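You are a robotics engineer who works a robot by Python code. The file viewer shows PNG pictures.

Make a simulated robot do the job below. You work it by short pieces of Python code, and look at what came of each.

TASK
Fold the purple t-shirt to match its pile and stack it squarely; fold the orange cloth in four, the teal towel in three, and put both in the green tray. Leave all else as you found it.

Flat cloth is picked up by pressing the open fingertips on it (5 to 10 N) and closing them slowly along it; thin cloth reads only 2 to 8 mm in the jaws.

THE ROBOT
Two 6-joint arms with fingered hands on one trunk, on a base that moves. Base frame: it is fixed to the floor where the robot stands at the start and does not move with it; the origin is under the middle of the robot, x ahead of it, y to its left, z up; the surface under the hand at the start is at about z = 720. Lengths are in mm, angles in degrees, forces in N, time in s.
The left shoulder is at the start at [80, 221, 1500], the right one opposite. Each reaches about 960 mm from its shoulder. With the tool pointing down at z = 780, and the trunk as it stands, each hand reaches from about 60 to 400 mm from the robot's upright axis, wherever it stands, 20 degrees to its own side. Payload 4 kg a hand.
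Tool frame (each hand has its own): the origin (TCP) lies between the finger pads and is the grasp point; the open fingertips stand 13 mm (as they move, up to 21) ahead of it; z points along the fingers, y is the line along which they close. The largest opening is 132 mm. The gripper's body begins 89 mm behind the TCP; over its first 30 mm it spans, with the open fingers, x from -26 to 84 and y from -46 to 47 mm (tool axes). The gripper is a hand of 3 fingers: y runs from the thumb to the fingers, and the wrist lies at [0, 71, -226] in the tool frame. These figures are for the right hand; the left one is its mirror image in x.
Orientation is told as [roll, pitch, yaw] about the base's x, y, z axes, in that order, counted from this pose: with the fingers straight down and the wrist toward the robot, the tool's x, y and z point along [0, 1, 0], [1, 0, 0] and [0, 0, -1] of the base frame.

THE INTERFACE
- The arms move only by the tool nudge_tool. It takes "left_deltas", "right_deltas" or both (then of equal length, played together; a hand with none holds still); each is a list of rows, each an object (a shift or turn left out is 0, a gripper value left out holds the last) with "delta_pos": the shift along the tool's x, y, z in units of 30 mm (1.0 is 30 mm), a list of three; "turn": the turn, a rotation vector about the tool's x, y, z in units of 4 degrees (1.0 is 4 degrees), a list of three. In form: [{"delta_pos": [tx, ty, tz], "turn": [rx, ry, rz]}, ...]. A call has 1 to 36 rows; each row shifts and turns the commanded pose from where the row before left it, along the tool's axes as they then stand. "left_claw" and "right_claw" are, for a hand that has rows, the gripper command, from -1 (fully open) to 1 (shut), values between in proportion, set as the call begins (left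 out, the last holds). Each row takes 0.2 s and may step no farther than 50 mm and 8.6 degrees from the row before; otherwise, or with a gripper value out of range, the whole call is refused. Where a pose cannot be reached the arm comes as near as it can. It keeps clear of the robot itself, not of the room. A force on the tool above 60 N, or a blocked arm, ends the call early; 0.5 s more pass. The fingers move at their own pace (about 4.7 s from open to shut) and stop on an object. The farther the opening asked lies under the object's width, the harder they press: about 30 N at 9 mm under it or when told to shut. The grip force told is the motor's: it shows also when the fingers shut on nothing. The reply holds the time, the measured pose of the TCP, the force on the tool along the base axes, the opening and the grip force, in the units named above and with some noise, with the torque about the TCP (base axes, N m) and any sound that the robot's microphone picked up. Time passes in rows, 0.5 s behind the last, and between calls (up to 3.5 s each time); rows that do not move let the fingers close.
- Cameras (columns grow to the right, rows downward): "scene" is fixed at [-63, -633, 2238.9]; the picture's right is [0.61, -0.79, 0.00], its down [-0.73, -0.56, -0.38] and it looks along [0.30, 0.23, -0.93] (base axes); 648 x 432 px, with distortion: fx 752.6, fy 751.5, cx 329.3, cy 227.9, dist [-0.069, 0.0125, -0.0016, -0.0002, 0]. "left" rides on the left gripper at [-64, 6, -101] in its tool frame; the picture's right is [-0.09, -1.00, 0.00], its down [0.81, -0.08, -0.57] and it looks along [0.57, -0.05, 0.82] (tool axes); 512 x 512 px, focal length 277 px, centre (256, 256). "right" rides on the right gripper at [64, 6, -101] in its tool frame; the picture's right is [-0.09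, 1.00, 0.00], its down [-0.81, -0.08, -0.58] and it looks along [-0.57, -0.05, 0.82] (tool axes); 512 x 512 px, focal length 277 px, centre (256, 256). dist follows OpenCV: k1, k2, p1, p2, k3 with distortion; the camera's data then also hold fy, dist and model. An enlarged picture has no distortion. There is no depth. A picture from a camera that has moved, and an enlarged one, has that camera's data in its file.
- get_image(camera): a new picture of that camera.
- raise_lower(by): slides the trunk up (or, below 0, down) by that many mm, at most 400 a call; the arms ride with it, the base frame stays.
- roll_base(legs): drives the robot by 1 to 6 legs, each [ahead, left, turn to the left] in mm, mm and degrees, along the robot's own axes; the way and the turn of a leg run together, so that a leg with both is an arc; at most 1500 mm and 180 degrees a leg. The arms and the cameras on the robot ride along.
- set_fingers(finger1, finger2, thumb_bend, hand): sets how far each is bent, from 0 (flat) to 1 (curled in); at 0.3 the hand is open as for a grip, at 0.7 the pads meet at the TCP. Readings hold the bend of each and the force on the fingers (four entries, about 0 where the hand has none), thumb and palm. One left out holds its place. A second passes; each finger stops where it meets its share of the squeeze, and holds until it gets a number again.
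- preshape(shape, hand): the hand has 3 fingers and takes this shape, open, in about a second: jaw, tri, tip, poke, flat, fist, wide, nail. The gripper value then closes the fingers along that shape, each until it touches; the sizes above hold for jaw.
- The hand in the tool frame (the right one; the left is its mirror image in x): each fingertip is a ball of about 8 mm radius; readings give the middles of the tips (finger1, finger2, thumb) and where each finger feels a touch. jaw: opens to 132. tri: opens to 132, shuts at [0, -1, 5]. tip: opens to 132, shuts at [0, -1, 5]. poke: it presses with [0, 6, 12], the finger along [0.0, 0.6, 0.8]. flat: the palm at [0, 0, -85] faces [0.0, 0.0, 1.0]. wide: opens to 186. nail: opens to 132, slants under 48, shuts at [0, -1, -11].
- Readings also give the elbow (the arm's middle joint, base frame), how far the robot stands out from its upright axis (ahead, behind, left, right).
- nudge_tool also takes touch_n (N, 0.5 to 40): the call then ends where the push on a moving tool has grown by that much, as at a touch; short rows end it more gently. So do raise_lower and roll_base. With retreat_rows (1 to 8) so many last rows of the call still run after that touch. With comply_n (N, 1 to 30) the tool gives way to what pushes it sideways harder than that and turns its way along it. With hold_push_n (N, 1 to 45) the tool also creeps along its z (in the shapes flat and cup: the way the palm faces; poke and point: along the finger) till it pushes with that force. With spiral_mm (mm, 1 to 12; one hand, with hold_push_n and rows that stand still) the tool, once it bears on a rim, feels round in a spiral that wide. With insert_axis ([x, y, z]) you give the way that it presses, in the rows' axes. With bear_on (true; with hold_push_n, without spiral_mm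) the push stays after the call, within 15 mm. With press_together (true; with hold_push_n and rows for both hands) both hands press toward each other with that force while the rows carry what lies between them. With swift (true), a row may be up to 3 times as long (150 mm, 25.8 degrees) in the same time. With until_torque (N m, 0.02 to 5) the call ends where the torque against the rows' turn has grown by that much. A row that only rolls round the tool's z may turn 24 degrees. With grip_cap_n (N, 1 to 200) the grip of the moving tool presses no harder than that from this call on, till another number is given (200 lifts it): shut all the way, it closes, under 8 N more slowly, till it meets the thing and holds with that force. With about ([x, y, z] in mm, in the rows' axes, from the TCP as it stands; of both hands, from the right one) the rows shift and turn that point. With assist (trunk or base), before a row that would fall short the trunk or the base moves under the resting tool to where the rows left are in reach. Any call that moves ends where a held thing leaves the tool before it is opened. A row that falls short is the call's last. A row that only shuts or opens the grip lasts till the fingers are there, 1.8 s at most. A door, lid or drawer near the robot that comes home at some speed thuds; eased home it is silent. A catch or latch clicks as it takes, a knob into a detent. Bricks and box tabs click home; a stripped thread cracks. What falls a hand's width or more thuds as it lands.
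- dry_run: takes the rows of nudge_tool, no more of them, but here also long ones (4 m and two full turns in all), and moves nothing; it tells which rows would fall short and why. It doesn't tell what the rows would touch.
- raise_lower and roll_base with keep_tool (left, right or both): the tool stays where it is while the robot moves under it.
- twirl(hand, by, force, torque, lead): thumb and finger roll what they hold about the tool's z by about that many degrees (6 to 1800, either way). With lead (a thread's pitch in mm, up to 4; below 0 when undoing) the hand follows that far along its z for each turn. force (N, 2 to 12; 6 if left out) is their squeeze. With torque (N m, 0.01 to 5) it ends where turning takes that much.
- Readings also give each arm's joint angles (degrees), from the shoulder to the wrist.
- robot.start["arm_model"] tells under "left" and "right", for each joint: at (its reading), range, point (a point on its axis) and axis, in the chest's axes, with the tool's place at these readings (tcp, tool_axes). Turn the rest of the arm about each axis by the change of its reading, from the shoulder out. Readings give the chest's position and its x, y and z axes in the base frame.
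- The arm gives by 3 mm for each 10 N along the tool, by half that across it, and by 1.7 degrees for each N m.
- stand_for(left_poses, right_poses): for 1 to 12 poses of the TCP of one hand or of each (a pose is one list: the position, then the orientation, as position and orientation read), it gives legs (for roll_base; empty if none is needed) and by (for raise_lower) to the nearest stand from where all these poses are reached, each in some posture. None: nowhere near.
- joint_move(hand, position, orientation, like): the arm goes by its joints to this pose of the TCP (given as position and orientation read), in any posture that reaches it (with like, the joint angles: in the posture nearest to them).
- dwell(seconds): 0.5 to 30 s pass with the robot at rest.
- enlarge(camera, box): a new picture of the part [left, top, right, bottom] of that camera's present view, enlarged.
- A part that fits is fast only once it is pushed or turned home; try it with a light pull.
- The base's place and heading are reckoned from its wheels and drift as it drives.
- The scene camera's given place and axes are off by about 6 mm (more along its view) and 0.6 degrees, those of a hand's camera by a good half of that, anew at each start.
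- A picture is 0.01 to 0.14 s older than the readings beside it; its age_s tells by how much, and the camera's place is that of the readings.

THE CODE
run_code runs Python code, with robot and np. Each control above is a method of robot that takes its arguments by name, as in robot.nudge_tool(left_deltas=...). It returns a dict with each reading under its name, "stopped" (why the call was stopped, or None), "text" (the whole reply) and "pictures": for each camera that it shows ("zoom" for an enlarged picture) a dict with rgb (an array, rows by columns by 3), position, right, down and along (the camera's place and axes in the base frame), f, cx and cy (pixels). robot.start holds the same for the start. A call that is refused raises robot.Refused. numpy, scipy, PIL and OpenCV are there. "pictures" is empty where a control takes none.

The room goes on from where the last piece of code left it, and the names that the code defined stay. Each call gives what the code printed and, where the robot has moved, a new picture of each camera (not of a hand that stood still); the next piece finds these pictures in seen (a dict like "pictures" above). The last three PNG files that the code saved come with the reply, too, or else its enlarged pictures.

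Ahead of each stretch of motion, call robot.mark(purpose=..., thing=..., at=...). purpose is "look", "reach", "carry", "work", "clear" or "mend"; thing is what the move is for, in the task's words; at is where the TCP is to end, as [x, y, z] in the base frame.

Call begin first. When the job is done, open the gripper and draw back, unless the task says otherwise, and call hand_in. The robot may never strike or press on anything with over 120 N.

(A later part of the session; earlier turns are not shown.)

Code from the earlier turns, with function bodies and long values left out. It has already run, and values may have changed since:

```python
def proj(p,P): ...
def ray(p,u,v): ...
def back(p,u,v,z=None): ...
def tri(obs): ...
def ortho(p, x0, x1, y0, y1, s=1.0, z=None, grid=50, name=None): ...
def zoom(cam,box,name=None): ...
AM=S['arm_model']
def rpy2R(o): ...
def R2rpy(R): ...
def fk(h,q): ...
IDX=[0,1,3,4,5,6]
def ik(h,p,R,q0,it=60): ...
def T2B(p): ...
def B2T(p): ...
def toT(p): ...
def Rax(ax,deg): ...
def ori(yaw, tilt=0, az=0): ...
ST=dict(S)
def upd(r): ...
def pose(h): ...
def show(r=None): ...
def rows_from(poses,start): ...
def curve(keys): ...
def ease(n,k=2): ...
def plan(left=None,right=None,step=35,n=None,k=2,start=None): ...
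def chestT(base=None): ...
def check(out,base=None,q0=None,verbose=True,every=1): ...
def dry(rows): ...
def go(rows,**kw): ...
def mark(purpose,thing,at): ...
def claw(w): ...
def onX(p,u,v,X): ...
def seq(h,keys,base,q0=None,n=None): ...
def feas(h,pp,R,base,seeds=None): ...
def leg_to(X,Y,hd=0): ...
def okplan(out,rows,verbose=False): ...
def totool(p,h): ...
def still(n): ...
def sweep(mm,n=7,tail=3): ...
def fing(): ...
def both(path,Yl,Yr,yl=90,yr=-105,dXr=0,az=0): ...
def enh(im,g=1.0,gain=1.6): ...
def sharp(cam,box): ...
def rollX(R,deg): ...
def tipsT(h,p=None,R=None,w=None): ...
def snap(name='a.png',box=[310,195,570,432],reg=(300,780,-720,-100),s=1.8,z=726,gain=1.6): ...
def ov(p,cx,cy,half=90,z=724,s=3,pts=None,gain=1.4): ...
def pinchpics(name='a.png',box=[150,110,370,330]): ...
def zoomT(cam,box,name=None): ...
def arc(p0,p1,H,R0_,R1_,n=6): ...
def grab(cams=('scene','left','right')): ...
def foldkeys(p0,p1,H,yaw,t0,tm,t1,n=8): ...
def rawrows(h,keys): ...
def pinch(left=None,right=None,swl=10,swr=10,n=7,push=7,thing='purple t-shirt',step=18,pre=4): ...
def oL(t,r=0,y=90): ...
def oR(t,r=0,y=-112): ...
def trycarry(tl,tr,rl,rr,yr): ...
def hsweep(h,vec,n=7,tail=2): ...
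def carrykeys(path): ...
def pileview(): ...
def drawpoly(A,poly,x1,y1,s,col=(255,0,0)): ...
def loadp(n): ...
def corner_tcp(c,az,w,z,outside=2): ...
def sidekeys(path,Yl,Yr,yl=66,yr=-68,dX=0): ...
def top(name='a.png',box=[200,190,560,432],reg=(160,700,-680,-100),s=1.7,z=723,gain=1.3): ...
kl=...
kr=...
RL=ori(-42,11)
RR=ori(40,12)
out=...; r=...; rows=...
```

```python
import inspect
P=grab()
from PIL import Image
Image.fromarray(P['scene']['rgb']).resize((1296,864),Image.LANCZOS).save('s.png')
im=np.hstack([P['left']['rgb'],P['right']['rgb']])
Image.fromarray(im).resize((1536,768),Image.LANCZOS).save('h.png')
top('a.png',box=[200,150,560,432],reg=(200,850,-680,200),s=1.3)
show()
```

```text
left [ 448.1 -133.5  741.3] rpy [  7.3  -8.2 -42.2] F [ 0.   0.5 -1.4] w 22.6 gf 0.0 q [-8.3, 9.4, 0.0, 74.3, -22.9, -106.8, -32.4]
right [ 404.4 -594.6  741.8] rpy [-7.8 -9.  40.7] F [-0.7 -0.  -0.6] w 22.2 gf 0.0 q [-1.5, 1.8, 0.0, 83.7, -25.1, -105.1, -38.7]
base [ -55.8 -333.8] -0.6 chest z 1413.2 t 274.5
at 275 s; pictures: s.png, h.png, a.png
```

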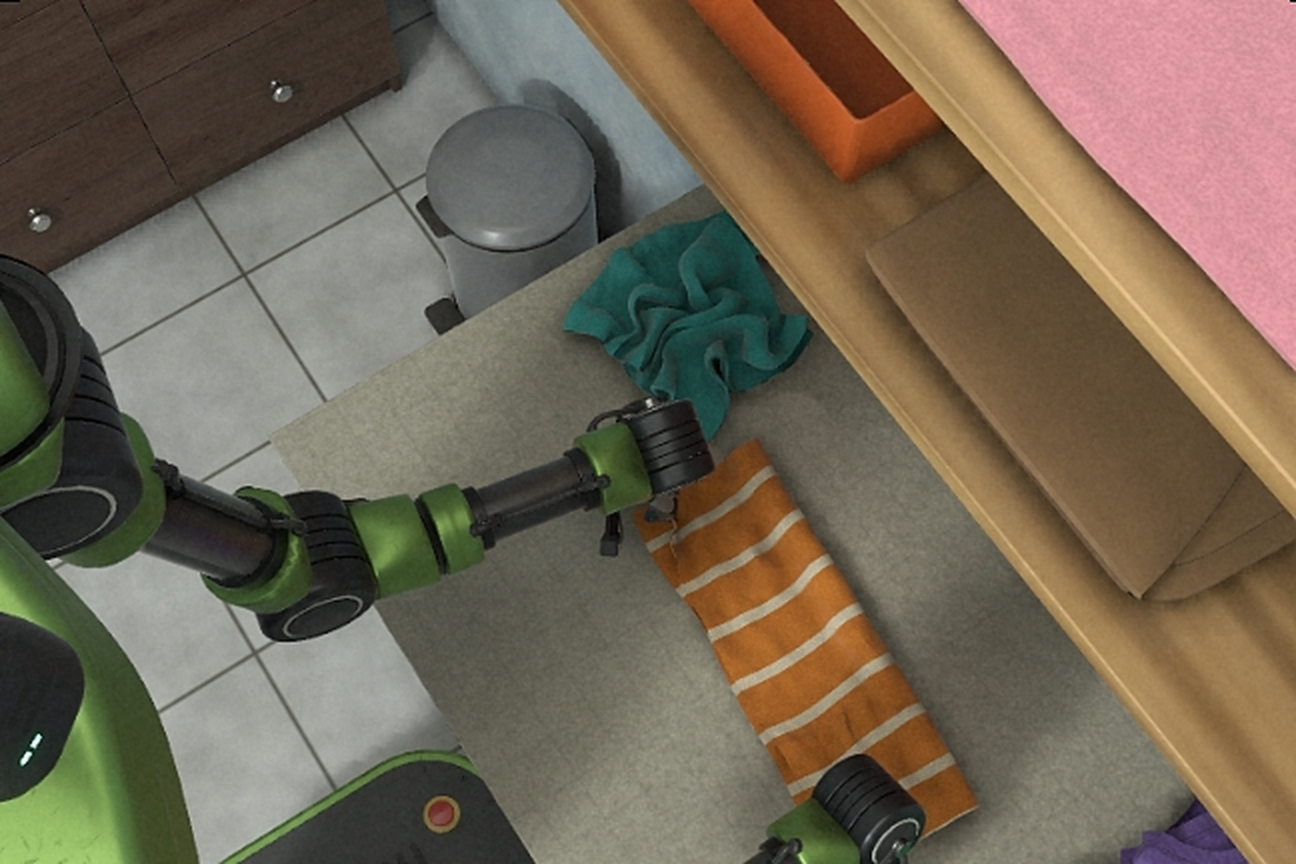

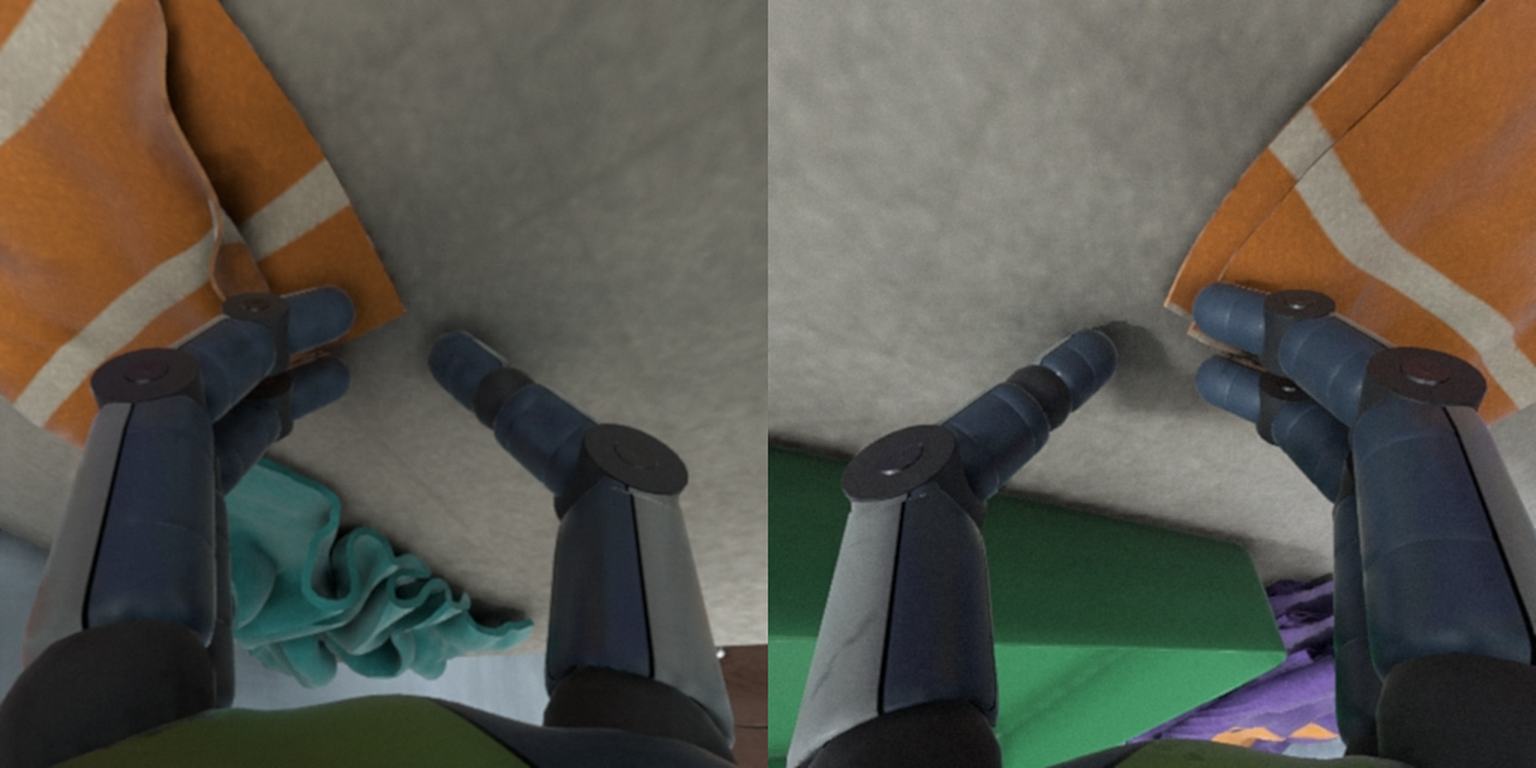

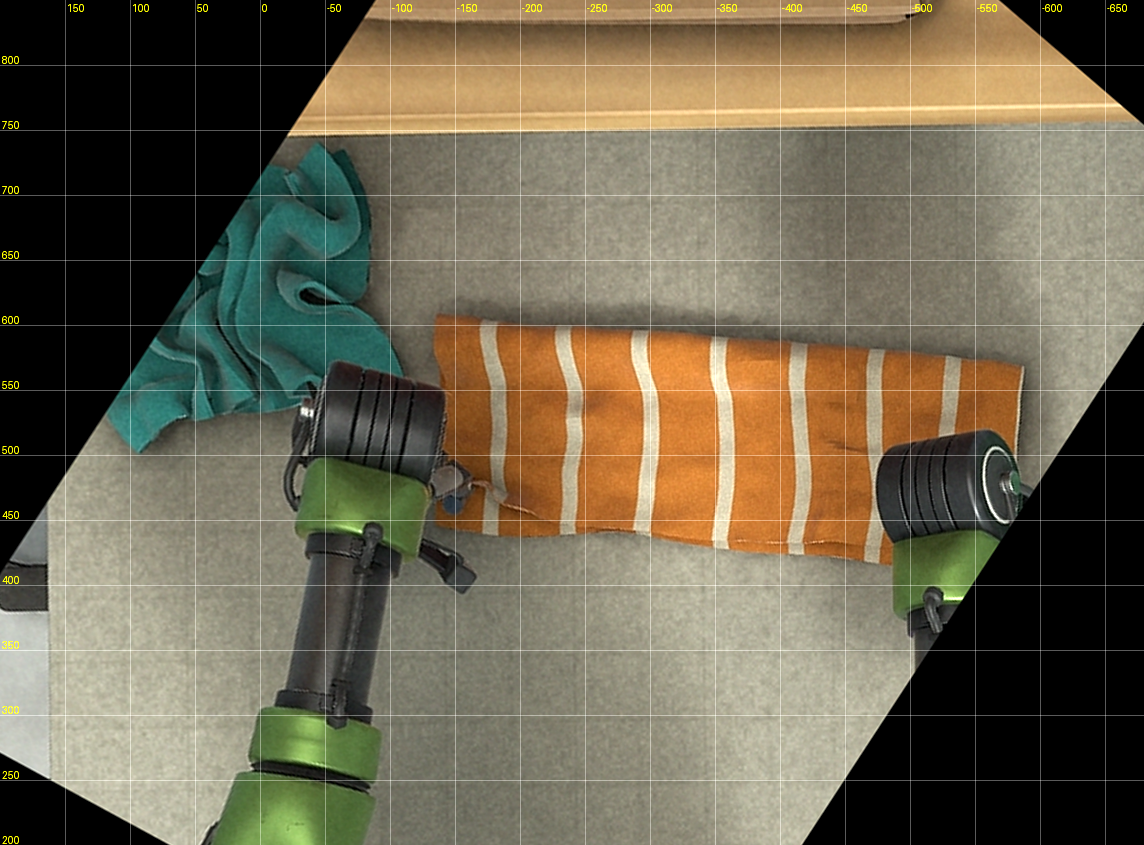

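```python
z=zoomT('left',[20,40,300,320],'a.png')
z2=zoomT('scene',[300,225,380,305],'b.png')
print(tipsT('left'))
print(P['left']['position'])
```

```text
[[ 455.4259378  -154.68885849  737.23533757]
 [ 471.37685891 -136.95237553  740.71603982]
 [ 433.47903378 -120.2008      734.58256063]]
[ 391.66465707 -185.72527131  833.        ]
at 275 s; pictures: a.png, b.png
```

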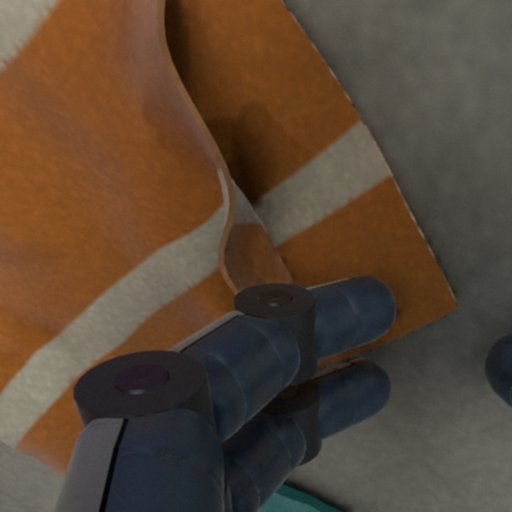

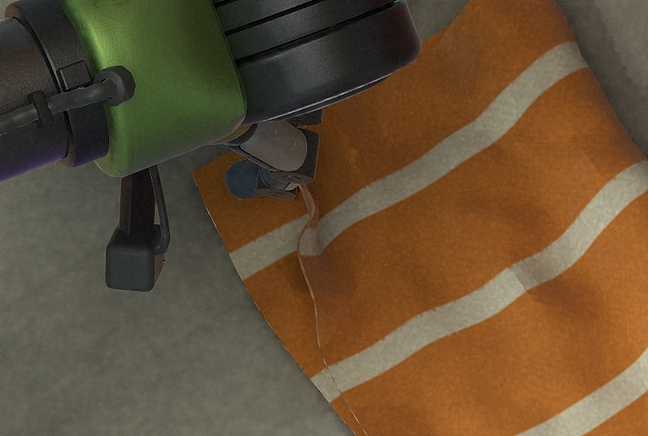

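```python
names=[k for k,v in globals().items() if callable(v) and getattr(v,'__module__',None) in (None,'__main__','builtins') or inspect.isfunction(v)]
print(names)
pl,Rl=pose('left'); pr,Rr=pose('right')
res=seq('left',[(np.array([461,-165,736.]),ori(108)),(np.array([461,-200,800.]),ori(108))],(30,-333,0,1330))
print(res)
print(np.round(oL(0,20),2)); print(np.round(ori(90),2)); print(np.round(ori(90,20,90),2))
```

```text
['proj', 'ray', 'back', 'tri', 'ortho', 'zoom', 'rpy2R', 'R2rpy', 'fk', 'ik', 'T2B', 'B2T', 'toT', 'Rax', 'ori', 'upd', 'pose', 'show', 'rows_from', 'curve', 'ease', 'plan', 'chestT', 'check', 'dry', 'go', 'mark', 'claw', 'zoomT', 'onX', 'seq', 'feas', 'leg_to', 'okplan', 'grab', 'totool', 'still', 'sweep', 'fing', 'both', 'enh', 'sharp', 'rollX', 'tipsT', 'snap', 'ov', 'pinchpics', '_toT', 'arc', 'foldkeys', 'rawrows', 'pinch', 'oL', 'oR', 'trycarry', 'hsweep', 'carrykeys', 'pileview', 'drawpoly', 'loadp', 'corner_tcp', 'sidekeys', 'top', 'f']
l [ 461. -165.  736.] q [  2.  -8. 105.  38. -86. 107.] e 0.0 elb [  95. -111.  953.] wr [439. -98. 962.]
l [ 461. -200.  800.] q [ -4.  -6. 115.  37. -91. 118.] e 0.1 elb [ 104. -110.  953.] wr [ 439. -133. 1026.]
[ -3.8269867   -6.34989954   0.         114.70364806  36.56818192
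 -90.94479799 118.28058719]
[[-1.    0.    0.  ]
 [ 0.    0.94  0.34]
 [ 0.    0.34 -0.94]]
[[-1.  0.  0.]
 [ 0.  1.  0.]
 [ 0.  0. -1.]]
[[-1.    0.    0.  ]
 [ 0.    0.94  0.34]
 [ 0.    0.34 -0.94]]
at 275 s; pictures: none, as the robot has not moved
```

```python
print(np.array(AM['left']['range'])[IDX].T, np.array(AM['right']['range'])[IDX].T)
print(ST['robot stands out'] if 'robot stands out' in ST else [k for k in ST])
def trial(near,far,yn,yf,base,rolls=(0,10,25,35),tn=0,tf=0):
    path=[(-172,735,rolls[0]),(-230,850,rolls[1]),(-360,900,rolls[1]),(-480,830,rolls[2]),(-535,760,rolls[3])]
    for h,x0,y,t in((near,461,yn,tn),(far,593,yf,tf)):
        s=1 if h=='left' else -1
        ks=[((x0+(Y+172)*0.085,Y,z),rollX(ori(y,t*(z-735)/165),r)) for Y,z,r in path]
        seq(h,ks,base,q0=[10,10,0,100,40,-95,90 if y*s>0 else -90])
for base in [(20,-340,0,1350),(-20,-340,0,1350)]:
    print(base,'L near'); trial('left','right',100,-92,base,tn=10,tf=15)
    print(base,'R near'); trial('right','left',-108,88,base,tn=10,tf=15)
```

```text
[[-107.  -66.    2. -164. -115. -172.]
 [ 107.  124.  147.  164.  115.  172.]] [[-107.  -66.    2. -164. -115. -172.]
 [ 107.  124.  147.  164.  115.  172.]]
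['stopped', 'text', 'time_s', 'left_position', 'left_orientation', 'left_wrist_force', 'left_ft_torque', 'left_grip_width', 'left_finger_force', 'left_shape', 'left_bend', 'left_finger forces', 'left_fingertips', 'left_joint angles', 'left_elbow', 'right_position', 'right_orientation', 'right_wrist_force', 'right_ft_torque', 'right_grip_width', 'right_finger_force', 'right_shape', 'right_bend', 'right_finger forces', 'right_fingertips', 'right_joint angles', 'right_elbow', 'trunk travel left (down, up)', 'robot x, y, heading', 'stands out', 'chest position', 'chest axes', 'pictures', 'arm_model', "right joints allow a turn about the tool's z of", "left joints allow a turn about the tool's z of", 'left_mean force', 'left_touch', 'right_mean force', 'right_touch', 'stopped in row 5 (left hand)', 'left_still pressing with']
(20, -340, 0, 1350) L near
l [ 461. -172.  735.] q [  2.  -5.  99.  40. -88.  98.] e 0.0 elb [ 105. -117.  973.] wr [ 449. -102.  961.]
l [ 456. -230.  850.] q [-14.  -5. 120.  25. -93. 117.] e 0.0 elb [ 100. -118.  973.] wr [ 417. -200. 1081.]
l [ 445. -360.  900.] q [-36.   3. 120.  15. -92. 135.] e 0.0 elb [ 142. -150.  977.] wr [ 394. -330. 1129.]
l [ 435. -480.  830.] q [-52.  19.  86.   0. -87. 148.] e 0.0 elb [ 193. -242. 1008.] wr [ 400. -511. 1062.]
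l [ 430. -535.  760.] q [-57.  35.  47.  -4. -75. 155.] e 0.3 elb [ 231. -326. 1066.] wr [ 412. -607.  985.]
r [ 593. -172.  735.] q [-33.  39.  37.  39. -57. 108.] e 0.0 elb [ 319. -416. 1082.] wr [ 590. -243.  961.]
r [ 588. -230.  850.] q [-26.  19.  85.  40. -72. 114.] e 0.0 elb [ 239. -489. 1009.] wr [ 545. -338. 1056.]
r [ 577. -360.  900.] q [-12.  10. 105.  44. -86. 109.] e 0.0 elb [ 199. -537.  989.] wr [ 516. -467. 1102.]
r [ 567. -480.  830.] q [ 10.   9.  90.  66. -95.  90.] e 0.1 elb [ 192. -577.  987.] wr [ 530. -638. 1002.]
r [ 562. -535.  760.] q [  20.   18.   61.   72. -103.   74.] e 0.0 elb [ 242. -611. 1007.] wr [ 551. -722.  904.]
(20, -340, 0, 1350) R near
r [ 461. -172.  735.] q [-43.  14.  77.  22. -56. 144.] e 0.0 elb [ 189. -473.  995.] wr [ 439. -239.  961.]
r [ 456. -230.  850.] q [-36.   2. 108.  28. -65. 142.] e 0.0 elb [ 136. -531.  977.] wr [ 407. -335. 1056.]
r [ 445. -360.  900.] q [-18.  -8. 127.  37. -79. 131.] e 0.0 elb [  82. -564.  974.] wr [ 384. -464. 1103.]
r [ 435. -480.  830.] q [ 14. -12. 113.  65. -92. 104.] e 0.0 elb [  58. -549.  976.] wr [ 390. -635. 1003.]
r [ 430. -535.  760.] q [  28.   -5.   89.   73. -102.   90.] e 0.0 elb [ 104. -563.  974.] wr [ 402. -719.  906.]
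l [ 593. -172.  735.] q [  2.  19.  69.  40. -91.  86.] e 0.0 elb [ 255. -112. 1008.] wr [ 596. -101.  961.]
l [ 588. -230.  850.] q [-10.  14.  97.  28. -97. 101.] e 0.1 elb [ 222. -140.  995.] wr [ 550. -199. 1081.]
l [ 577. -360.  900.] q [-26.  18.  99.  22. -93. 114.] e 0.0 elb [ 233. -185. 1005.] wr [ 521. -328. 1127.]
l [ 567. -480.  830.] q [-42.  35.  61.   8. -82. 125.] e 0.1 elb [ 279. -281. 1064.] wr [ 535. -510. 1062.]
l [ 562. -535.  760.] q [-47.  51.  22.   3. -69. 133.] e 43.9 elb [ 312. -347. 1143.] wr [ 528. -577. 1006.]
(-20, -340, 0, 1350) L near
l [ 461. -172.  735.] q [  2.   2.  92.  40. -88.  98.] e 0.0 elb [ 105. -116.  976.] wr [ 449. -102.  961.]
l [ 456. -230.  850.] q [-13.   0. 114.  26. -94. 116.] e 0.0 elb [  97. -127.  975.] wr [ 417. -200. 1081.]
l [ 445. -360.  900.] q [-32.   7. 114.  17. -92. 132.] e 0.0 elb [ 130. -163.  983.] wr [ 394. -330. 1129.]
l [ 435. -480.  830.] q [-49.  23.  80.   2. -85. 144.] e 0.0 elb [ 176. -254. 1020.] wr [ 400. -511. 1062.]
l [ 430. -535.  760.] q [-54.  42.  35.  -4. -69. 152.] e 0.0 elb [ 221. -344. 1099.] wr [ 412. -607.  984.]
r [ 593. -172.  735.] q [-31.  57.   2.  47. -45.  93.] e 15.6 elb [ 344. -388. 1177.] wr [ 579. -249.  968.]
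r [ 588. -230.  850.] q [ -25.   37.   64.   42.  -71. -172.] e 296.9 elb [ 289. -453. 1074.] wr [ 601. -311. 1104.]
r [ 577. -360.  900.] q [ -13.   27.   90.   44.  -86. -172.] e 297.8 elb [ 255. -513. 1034.] wr [ 569. -441. 1154.]
r [ 567. -480.  830.] q [   7.   35.   61.   66.  -91. -172.] e 381.5 elb [ 299. -588. 1064.] wr [ 641. -628. 1061.]
r [ 562. -535.  760.] q [  15.   53.   17.   74.  -93. -172.] e 476.8 elb [ 369. -643. 1157.] wr [ 667. -723. 1005.]
(-20, -340, 0, 1350) R near
r [ 461. -172.  735.] q [-40.  19.  69.  25. -55. 140.] e 0.0 elb [ 178. -458. 1008.] wr [ 439. -239.  961.]
r [ 456. -230.  850.] q [-33.   6. 102.  30. -66. 139.] e 0.1 elb [ 124. -516.  982.] wr [ 407. -335. 1056.]
r [ 445. -360.  900.] q [-16.  -3. 121.  38. -80. 129.] e 0.0 elb [  78. -553.  974.] wr [ 384. -464. 1103.]
r [ 435. -480.  830.] q [ 13.  -6. 107.  65. -90. 105.] e 0.0 elb [  56. -559.  974.] wr [ 390. -635. 1003.]
r [ 430. -535.  760.] q [  25.    1.   83.   73. -100.   91.] e 0.0 elb [  97. -578.  976.] wr [ 402. -719.  906.]
l [ 593. -172.  735.] q [  2.  27.  58.  40. -88.  83.] e 0.0 elb [ 259. -111. 1032.] wr [ 596. -101.  961.]
l [ 588. -230.  850.] q [ -9.  20.  88.  28. -95.  99.] e 0.2 elb [ 217. -144. 1010.] wr [ 550. -199. 1081.]
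l [ 577. -360.  900.] q [-24.  23.  91.  23. -91. 111.] e 0.0 elb [ 223. -193. 1021.] wr [ 521. -328. 1127.]
l [ 567. -480.  830.] q [-39.  41.  49.   8. -77. 122.] e 0.0 elb [ 271. -293. 1095.] wr [ 535. -510. 1062.]
l [ 562. -535.  760.] q [-44.  58.   9.   4. -62. 130.] e 69.5 elb [ 298. -353. 1182.] wr [ 513. -564. 1015.]
at 275 s; pictures: none, as the robot has not moved
```

```python
def segd(a,b,c,d):
    t=np.linspace(0,1,15)[:,None];A=a+(b-a)*t;B=c+(d-c)*t
    return np.linalg.norm(A[:,None]-B[None],axis=2).min()
def evalpath(keysL,keysR,base,q0L=None,q0R=None):
    c,C=chestT(base);qs={'left':np.array(q0L or [5,5,0,95,40,-90,95.]),'right':np.array(q0R or [-20,20,0,70,30,-60,120.])}
    emax=0;dmin=1e9;mmin=1e9;el=1e9
    for kl,kr in zip(keysL,keysR):
        S={}
        for h,(p,R) in(('left',kl),('right',kr)):
            q,e=ik(h,C.T@(np.array(p,float)-c),C.T@R,qs[h],100);qs[h]=q;emax=max(emax,e)
            pts=fk(h,q)[2]@C.T+c;p=np.array(p,float)
            rg=np.array(AM[h]['range'])[IDX];mmin=min(mmin,np.minimum(q[IDX]-rg[:,0],rg[:,1]-q[IDX]).min())
            S[h]=[(pts[3],pts[5]),(pts[5],p+R@[0,0,-110])]
        dmin=min(dmin,min(segd(*a,*b) for a in S['left'] for b in S['right']))
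    return round(emax,1),round(dmin),round(mmin)
def fk2(near,yn,yf,roll,tn=10,tf=15):
    path=[(-172,735,0),(-230,850,5),(-360,900,roll*.4),(-480,830,roll*.8),(-535,760,roll)]
    K={}
    for h,x0,y,t in((near,461,yn,tn),('left' if near=='right' else 'right',593,yf,tf)):
        K[h]=[((x0+(Y+172)*0.085,Y,z),rollX(ori(y,t*(z-735)/165),r)) for Y,z,r in path]
    return K['left'],K['right']
for near,yn,yf in(('left',100,-92),('right',-104,88)):
  for roll in(20,35):
    for base in [(25,-340,0,1340),(25,-380,0,1320),(35,-380,0,1300),(35,-420,0,1300),(25,-380,10,1320),(25,-340,-10,1320)]:
        print(near,roll,base,evalpath(*fk2(near,yn,yf,roll),base))
print(ST['stands out'],ST['trunk travel left (down, up)'])
```

```text
left 20 (25, -340, 0, 1340) (np.float64(0.1), 87, 15)
left 20 (25, -380, 0, 1320) (np.float64(0.3), 97, 15)
left 20 (35, -380, 0, 1300) (np.float64(0.3), 95, 12)
left 20 (35, -420, 0, 1300) (np.float64(0.3), 108, 8)
left 20 (25, -380, 10, 1320) (np.float64(0.2), 89, 14)
left 20 (25, -340, -10, 1320) (np.float64(0.3), 92, 17)
left 35 (25, -340, 0, 1340) (np.float64(0.1), 64, 11)
left 35 (25, -380, 0, 1320) (np.float64(0.1), 79, 14)
left 35 (35, -380, 0, 1300) (np.float64(0.3), 80, 10)
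left 35 (35, -420, 0, 1300) (np.float64(0.2), 93, 8)
left 35 (25, -380, 10, 1320) (np.float64(0.2), 70, 11)
left 35 (25, -340, -10, 1320) (np.float64(0.3), 72, 13)
right 20 (25, -340, 0, 1340) (np.float64(0.1), 112, 15)
right 20 (25, -380, 0, 1320) (np.float64(0.1), 100, 12)
right 20 (35, -380, 0, 1300) (np.float64(0.2), 94, 9)
right 20 (35, -420, 0, 1300) (np.float64(0.1), 84, 7)
right 20 (25, -380, 10, 1320) (np.float64(0.1), 104, 13)
right 20 (25, -340, -10, 1320) (np.float64(0.2), 103, 13)
right 35 (25, -340, 0, 1340) (np.float64(36.4), 112, 9)
right 35 (25, -380, 0, 1320) (np.float64(0.2), 100, 11)
right 35 (35, -380, 0, 1300) (np.float64(0.2), 94, 9)
right 35 (35, -420, 0, 1300) (np.float64(0.1), 84, 7)
right 35 (25, -380, 10, 1320) (np.float64(33.5), 104, 9)
right 35 (25, -340, -10, 1320) (np.float64(0.2), 103, 12)
[570.0, 290.0, 300.0, 310.0] [-666.0, 174.0]
at 275 s; pictures: none, as the robot has not moved
```

```python
Lk=[((428,-130,746),ori(-42,14)),((420,-125,785),ori(-35,25)),((440,-125,830),ori(0,33)),((480,-140,870),ori(45,22)),((507,-160,885),ori(88,0))]
Rk=[((398,-596,765),ori(38,17)),((385,-560,810),ori(20,30)),((378,-460,850),ori(-15,32)),((375,-310,878),ori(-60,18)),((375,-165,885),ori(-104,0))]
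out,rows=plan(left=Lk,right=Rk,step=35)
ok=okplan(out,rows,verbose=True)
```

```text
l 0 [ 436. -132.  743.] q [  -9.    7.   78.  -23. -106.  -32.] e 0.0 elb [ 106. -125. 1045.] wr [ 438. -179.  975.]
l 3 [ 420. -125.  791.] q [  -7.   -4.   98.  -19. -105.  -22.] e 0.0 elb [  36. -114. 1036.] wr [ 377. -161. 1021.]
l 6 [ 432. -125.  819.] q [  -3.   -4.  103.   -6. -108.   -7.] e 0.0 elb [  34. -113. 1036.] wr [ 377. -136. 1048.]
l 9 [ 448. -126.  840.] q [  -0.   -2.  104.    6. -110.   11.] e 0.0 elb [  50. -112. 1037.] wr [ 392. -117. 1070.]
l 12 [ 467. -134.  860.] q [   2.    3.  101.   19. -114.   31.] e 0.0 elb [  84. -111. 1041.] wr [ 425. -102. 1090.]
l 15 [ 484. -142.  873.] q [   3.    8.   98.   31. -112.   53.] e 0.0 elb [ 112. -108. 1046.] wr [ 451.  -91. 1101.]
l 18 [ 497. -151.  881.] q [   3.   13.   93.   37. -109.   75.] e 0.0 elb [ 144. -107. 1055.] wr [ 484.  -93. 1110.]
l 21 [ 506. -159.  885.] q [   3.   16.   88.   41. -104.   93.] e 0.0 elb [ 167. -106. 1064.] wr [ 507.  -90. 1111.]
l 22 [ 507. -160.  885.] q [   3.   17.   87.   41. -104.   96.] e 0.1 elb [ 169. -105. 1065.] wr [ 510.  -89. 1111.]
r 0 [ 401. -596.  753.] q [  -1.    0.   87.  -25. -105.  -38.] e 0.0 elb [  59. -554. 1039.] wr [ 399. -551.  985.]
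r 3 [ 387. -571.  802.] q [  -2.   -9.  105.  -15. -106.  -22.] e 0.0 elb [  -2. -555. 1037.] wr [ 342. -544. 1032.]
r 6 [ 381. -515.  833.] q [  -8.  -11.  112.   -0. -109.    5.] e 0.0 elb [ -15. -559. 1038.] wr [ 325. -512. 1062.]
r 9 [ 378. -446.  854.] q [ -17.  -10.  114.   14. -107.   36.] e 0.0 elb [  -8. -562. 1038.] wr [ 320. -468. 1082.]
r 12 [ 376. -374.  869.] q [ -25.   -5.  112.   26. -102.   67.] e 0.0 elb [  23. -553. 1037.] wr [ 333. -415. 1098.]
r 15 [ 375. -302.  879.] q [-31.  -1. 108.  31. -91.  93.] e 0.0 elb [  50. -537. 1038.] wr [ 340. -364. 1104.]
r 18 [ 375. -233.  883.] q [-39.   6. 101.  28. -81. 120.] e 0.0 elb [  84. -505. 1045.] wr [ 350. -296. 1109.]
r 21 [ 375. -172.  885.] q [-44.  13.  93.  22. -72. 144.] e 0.0 elb [ 109. -472. 1056.] wr [ 357. -240. 1111.]
r 22 [ 375. -165.  885.] q [-44.  14.  92.  21. -71. 147.] e 0.2 elb [ 111. -468. 1058.] wr [ 358. -234. 1111.]
rows 23 ik err 0.2 max joint step 10.6 dry: every row is in reach
at 275 s; pictures: scene
```

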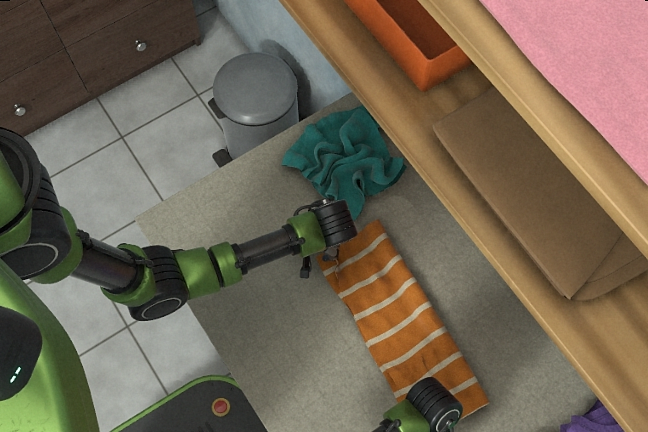

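```python
mark('reach','orange cloth',(593,-165,790))
r=go(rows)
P1=grab()
zs=top('a.png',box=[250,170,540,432],reg=(330,700,-650,-50),s=1.9)
Image.fromarray(enh(np.hstack([P1['left']['rgb'],P1['right']['rgb']]),gain=1.3)).resize((1536,768),Image.LANCZOS).save('h.png')
```

```text
left [ 505.9 -159.2  884.5] rpy [-0.1  0.  87.9] F [0.4 0.1 0. ] w 22.6 gf 0.1 q [3.4, 16.0, 0.0, 88.4, 41.2, -104.0, 95.5]
right [ 374.1 -165.5  884.9] rpy [-1.00e-01 -1.00e-01 -1.04e+02] F [-0.1 -0.1 -0.1] w 22.1 gf 0.1 q [-44.4, 13.2, 0.0, 92.3, 21.1, -71.3, 147.3]
base [ -55.8 -333.8] -0.6 chest z 1413.2 t 280.4
at 280 s; pictures: scene, right, left, a.png, h.png
```

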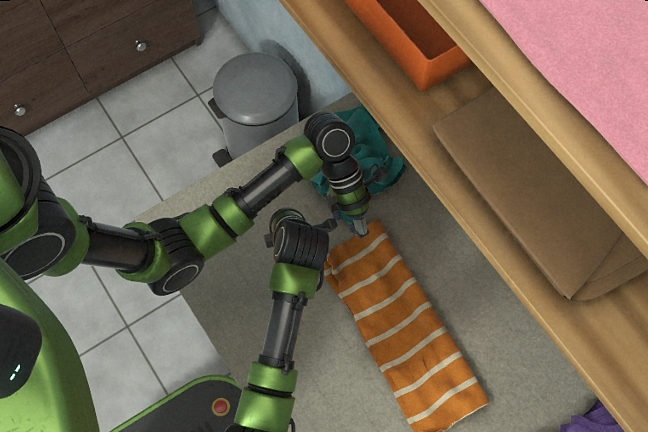

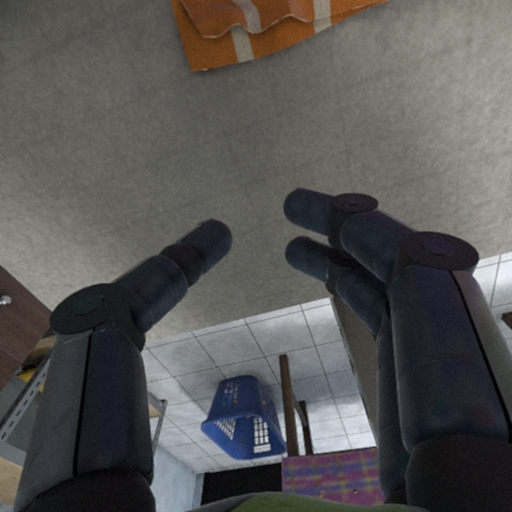

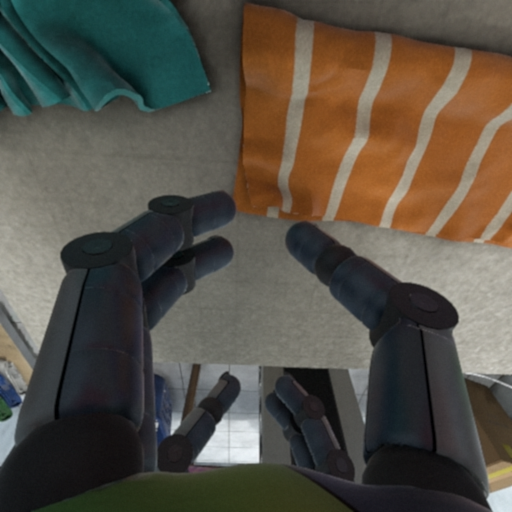

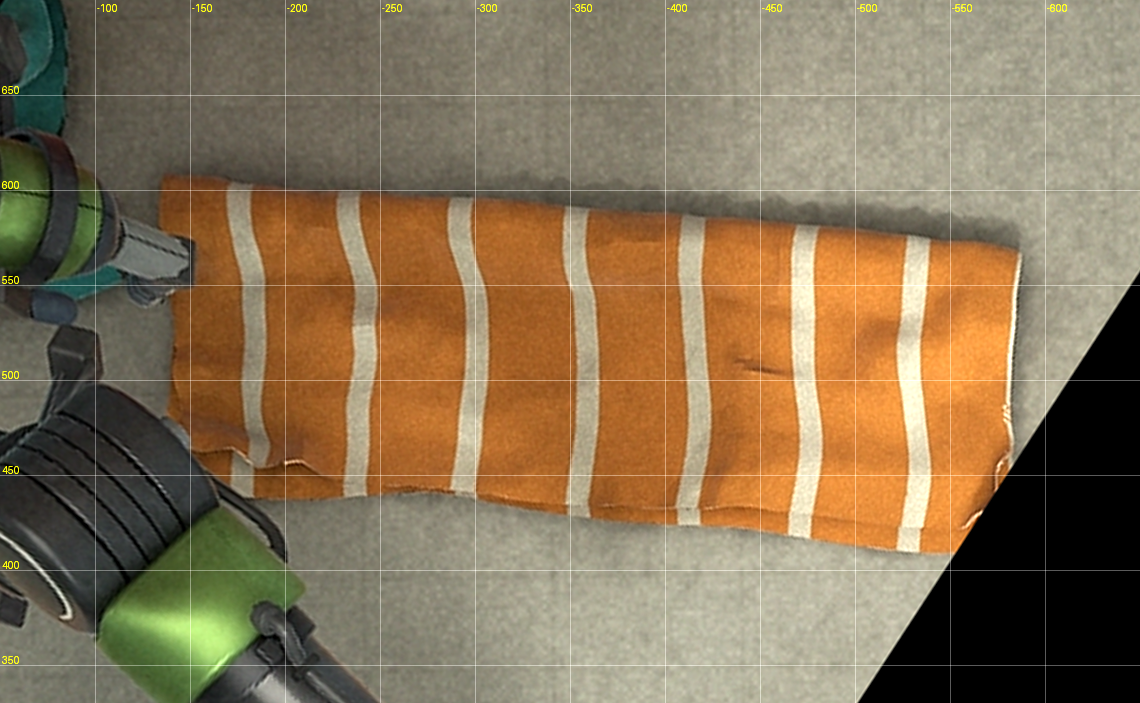

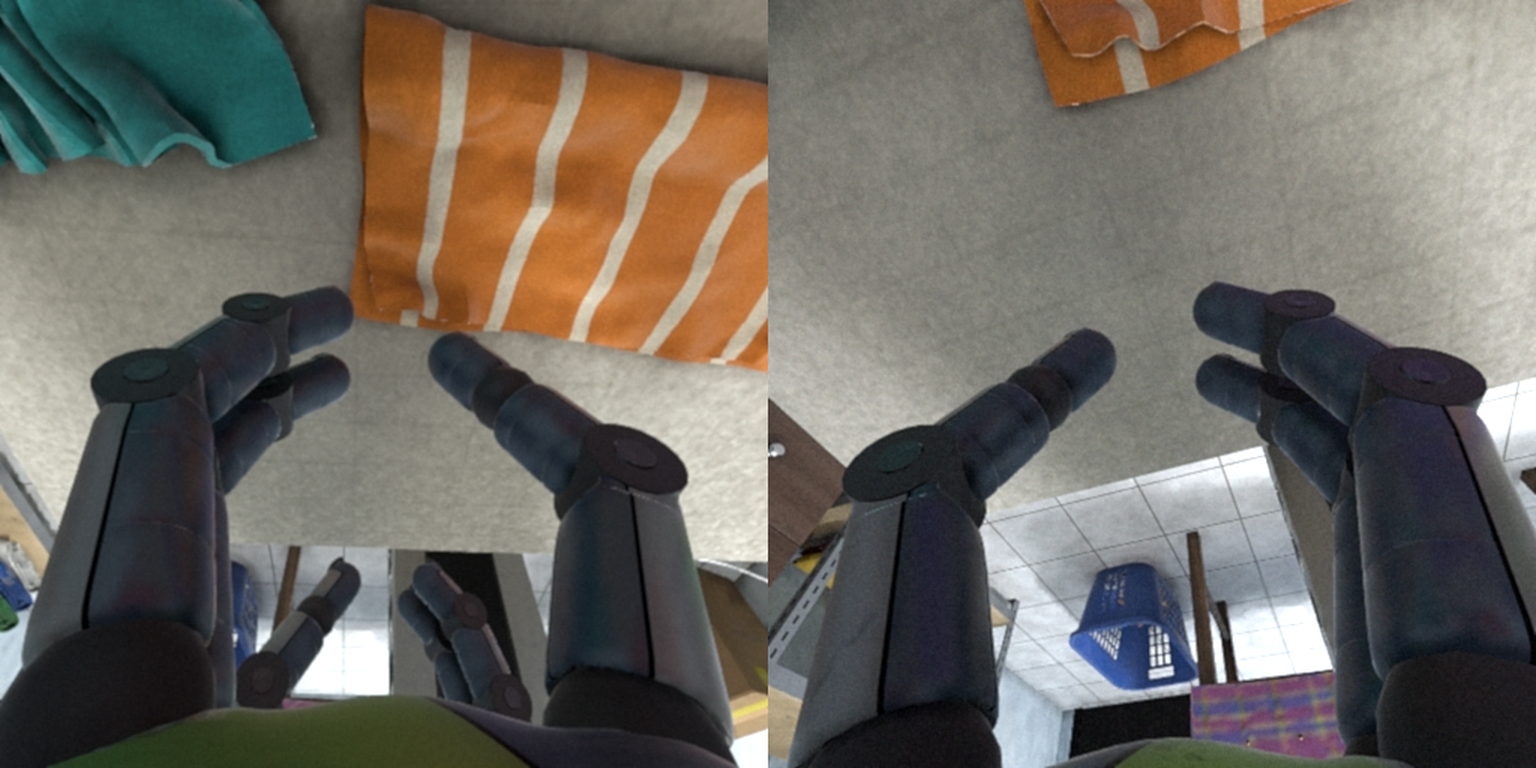

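```python
mark('reach','orange cloth',(593,-165,790))
r=upd(robot.roll_base(legs=[leg_to(30,-338,0)])); show(r)
r=upd(robot.raise_lower(by=-93)); show(r)
P2=grab()
Image.fromarray(np.hstack([ov(P2['left'],560,-160,half=90,z=723),ov(P2['right'],470,-160,half=90,z=723)])).save('a.png')
Image.fromarray(enh(np.hstack([P2['left']['rgb'],P2['right']['rgb']]),gain=1.3)).resize((1536,768),Image.LANCZOS).save('h.png')
```

```text
left [ 590.8 -158.8  884.8] rpy [-0.1  0.  88.3] F [ 0.9 -0.4  0.1] w 22.6 gf 0.2 q [3.4, 16.0, 0.0, 88.4, 41.2, -104.0, 95.5]
right [ 459.2 -166.4  884.9] rpy [ 0.000e+00 -1.000e-01 -1.035e+02] F [ 0.5  0.2 -0.3] w 22.1 gf 0.1 q [-44.4, 13.2, 0.0, 92.2, 21.1, -71.3, 147.2]
base [  30.2 -337.6] -0.2 chest z 1413.2 t 282.5
left [ 591.6 -158.7  791.6] rpy [-0.1  0.  88.3] F [ 0.5  0.3 -0.2] w 22.6 gf 0.1 q [3.4, 16.0, 0.0, 88.4, 41.2, -104.0, 95.5]
right [ 460.  -166.4  791.8] rpy [-1.000e-01 -1.000e-01 -1.036e+02] F [ 0.   0.  -0.2] w 22.1 gf 0.0 q [-44.4, 13.2, 0.0, 92.3, 21.1, -71.3, 147.2]
base [  30.3 -337.6] -0.2 chest z 1320.3 t 284.1
at 284 s; pictures: scene, right, left, a.png, h.png
```

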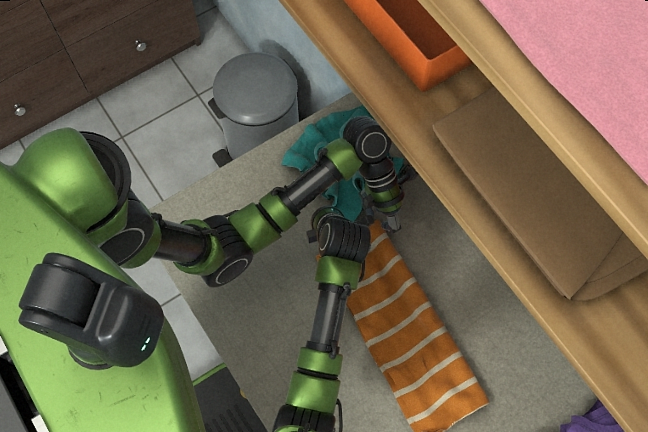

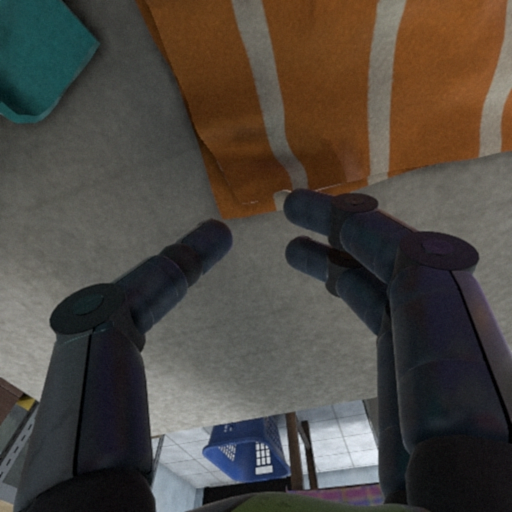

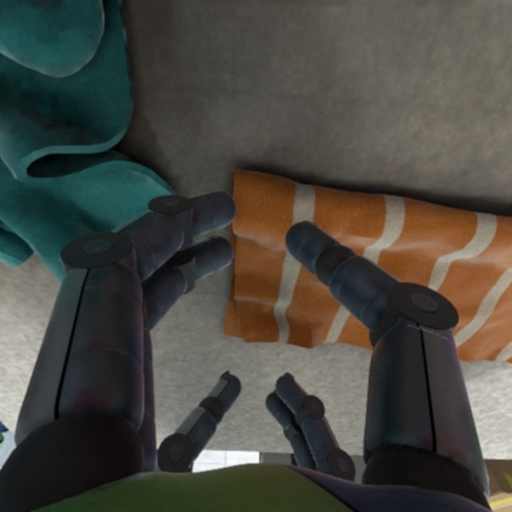

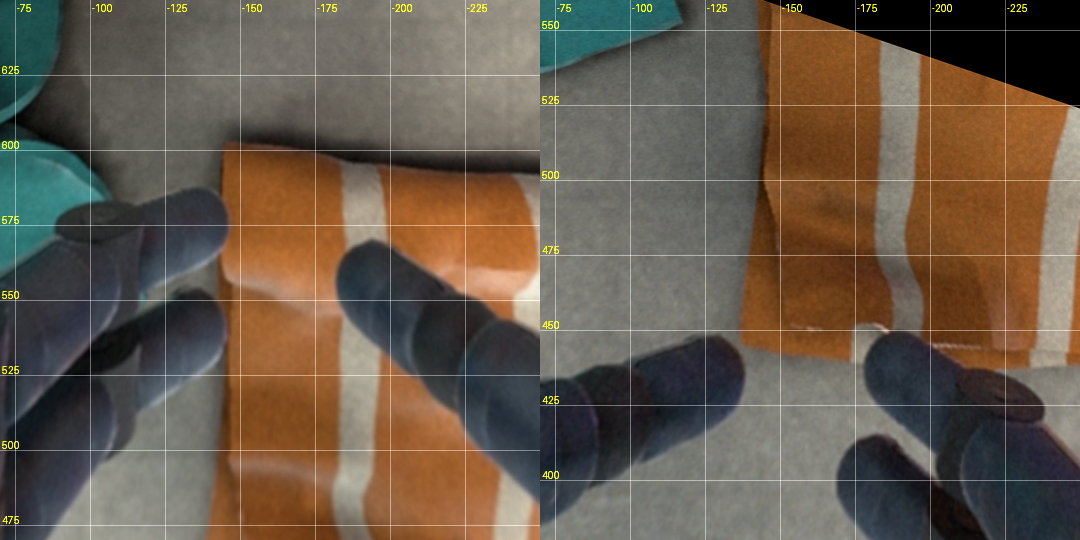

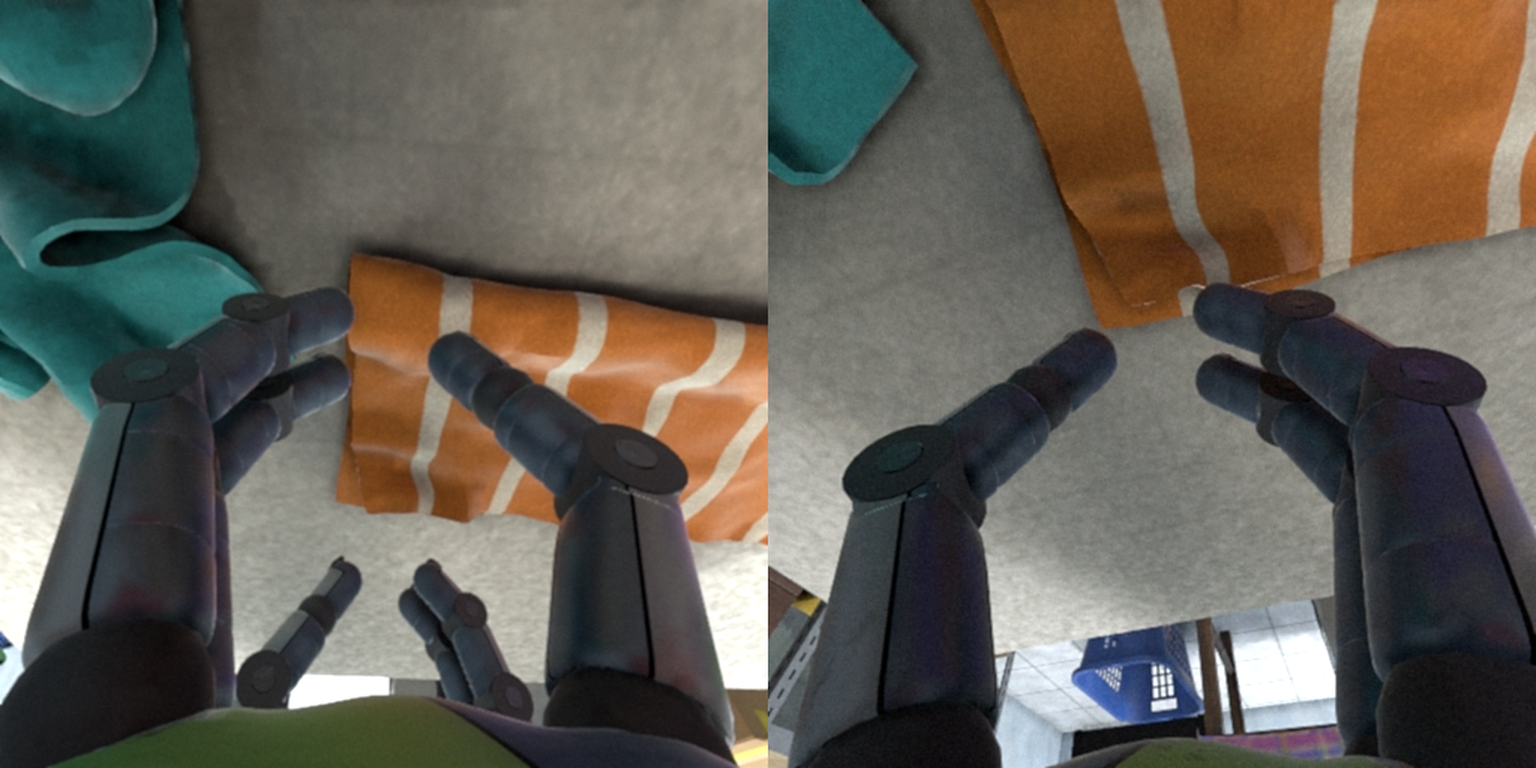

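```python
try: print(tri([(P1['left'],246,4),(P2['left'],235,170)]))
except Exception as e: print(e)
for xl,xr,yr,tl,tr in[(589,471,-102,0,0),(591,470,-104,0,0),(590,470,-104,-2,2),(593,468,-106,-2,2)]:
    out,rows=plan(left=[((xl,-162,739),ori(87,tl))],right=[((xr,-163,739),ori(yr,tr))],step=18)
    print(xl,xr,yr,tl,tr,okplan(out,rows))
```

```text
(array([ 603.30541097, -146.43141023,  728.38179439]), [array([-1. , -0.1]), array([1.1, 0.1])])
rows 6 ik err 0.3 max joint step 2.7 dry: every row is in reach
589 471 -102 0 0 True
rows 5 ik err 0.2 max joint step 3.3 dry: every row is in reach
591 470 -104 0 0 True
rows 5 ik err 0.2 max joint step 3.4 dry: every row is in reach
590 470 -104 -2 2 True
rows 5 ik err 0.2 max joint step 3.6 dry: every row is in reach
593 468 -106 -2 2 True
at 284 s; pictures: scene
```

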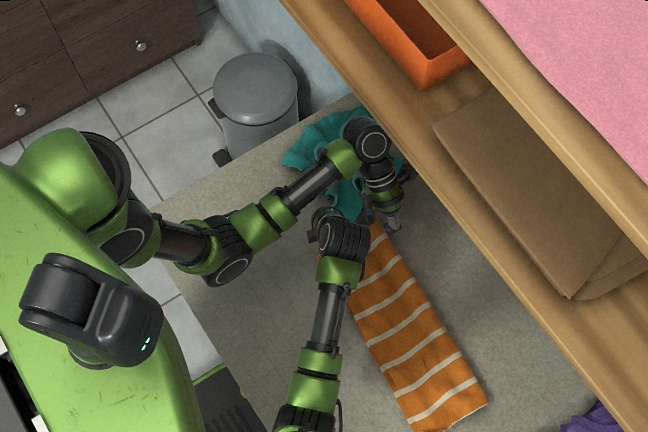

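```python
out,rows=plan(left=[((591,-164,739),ori(87))],right=[((470,-162.5,739),ori(-104))],step=11)
if okplan(out,rows):
    mark('reach','orange cloth',(470,-162,735))
    r=go(rows,left_claw=claw(40),right_claw=claw(40))
    r=go({h:still(4) for h in('left','right')},hold_push_n=7)
    fing()
    pinchpics('a.png',[110,110,410,410])
```

```text
rows 7 ik err 0.2 max joint step 2.1 dry: every row is in reach
left [ 590.4 -164.5  738.9] rpy [-0.   0.1 87.3] F [0.1 0.1 0.2] w 39.6 gf 0.1 q [2.8, 15.6, 0.0, 80.2, 40.3, -97.7, 89.5]
right [ 469.9 -163.1  739. ] rpy [-1.00e-01 -2.00e-01 -1.04e+02] F [-0.1 -0.3 -0.1] w 39.8 gf 0.1 q [-43.8, 14.1, 0.0, 82.2, 22.6, -62.9, 143.5]
base [  30.2 -337.6] -0.2 chest z 1320.5 t 286.0
left [ 590.7 -164.8  734.9] rpy [-0.1  0.4 87.3] F [-1.2  0.9  7.9] w 39.9 gf 0.1 q [2.9, 15.8, 0.0, 78.9, 40.5, -97.1, 88.7]
right [ 469.5 -162.9  735. ] rpy [-1.000e-01 -4.000e-01 -1.041e+02] F [-1.4 -1.1  8.4] w 40.5 gf 0.0 q [-43.9, 14.4, 0.0, 81.0, 22.5, -62.3, 143.3]
base [  30.2 -337.6] -0.2 chest z 1320.7 t 287.2
left [0.0, 0.1, 0.0, 0.1, 0.0, 0.1] [[-12.8, 27.8, 4.9], [11.8, 27.5, 5.2], [-0.5, -27.6, 3.7]] [None, None, [4.5, -28.9, 14.0]]
right [0.1, 0.1, 0.1, 0.0, 0.1, 0.0] [[12.1, 28.3, 4.5], [-12.1, 28.1, 4.8], [-0.6, -29.7, 4.3]] [[7.6, 25.3, 15.1], [-14.0, 25.2, 14.2], None]
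at 287 s; pictures: scene, right, left, a.png
```

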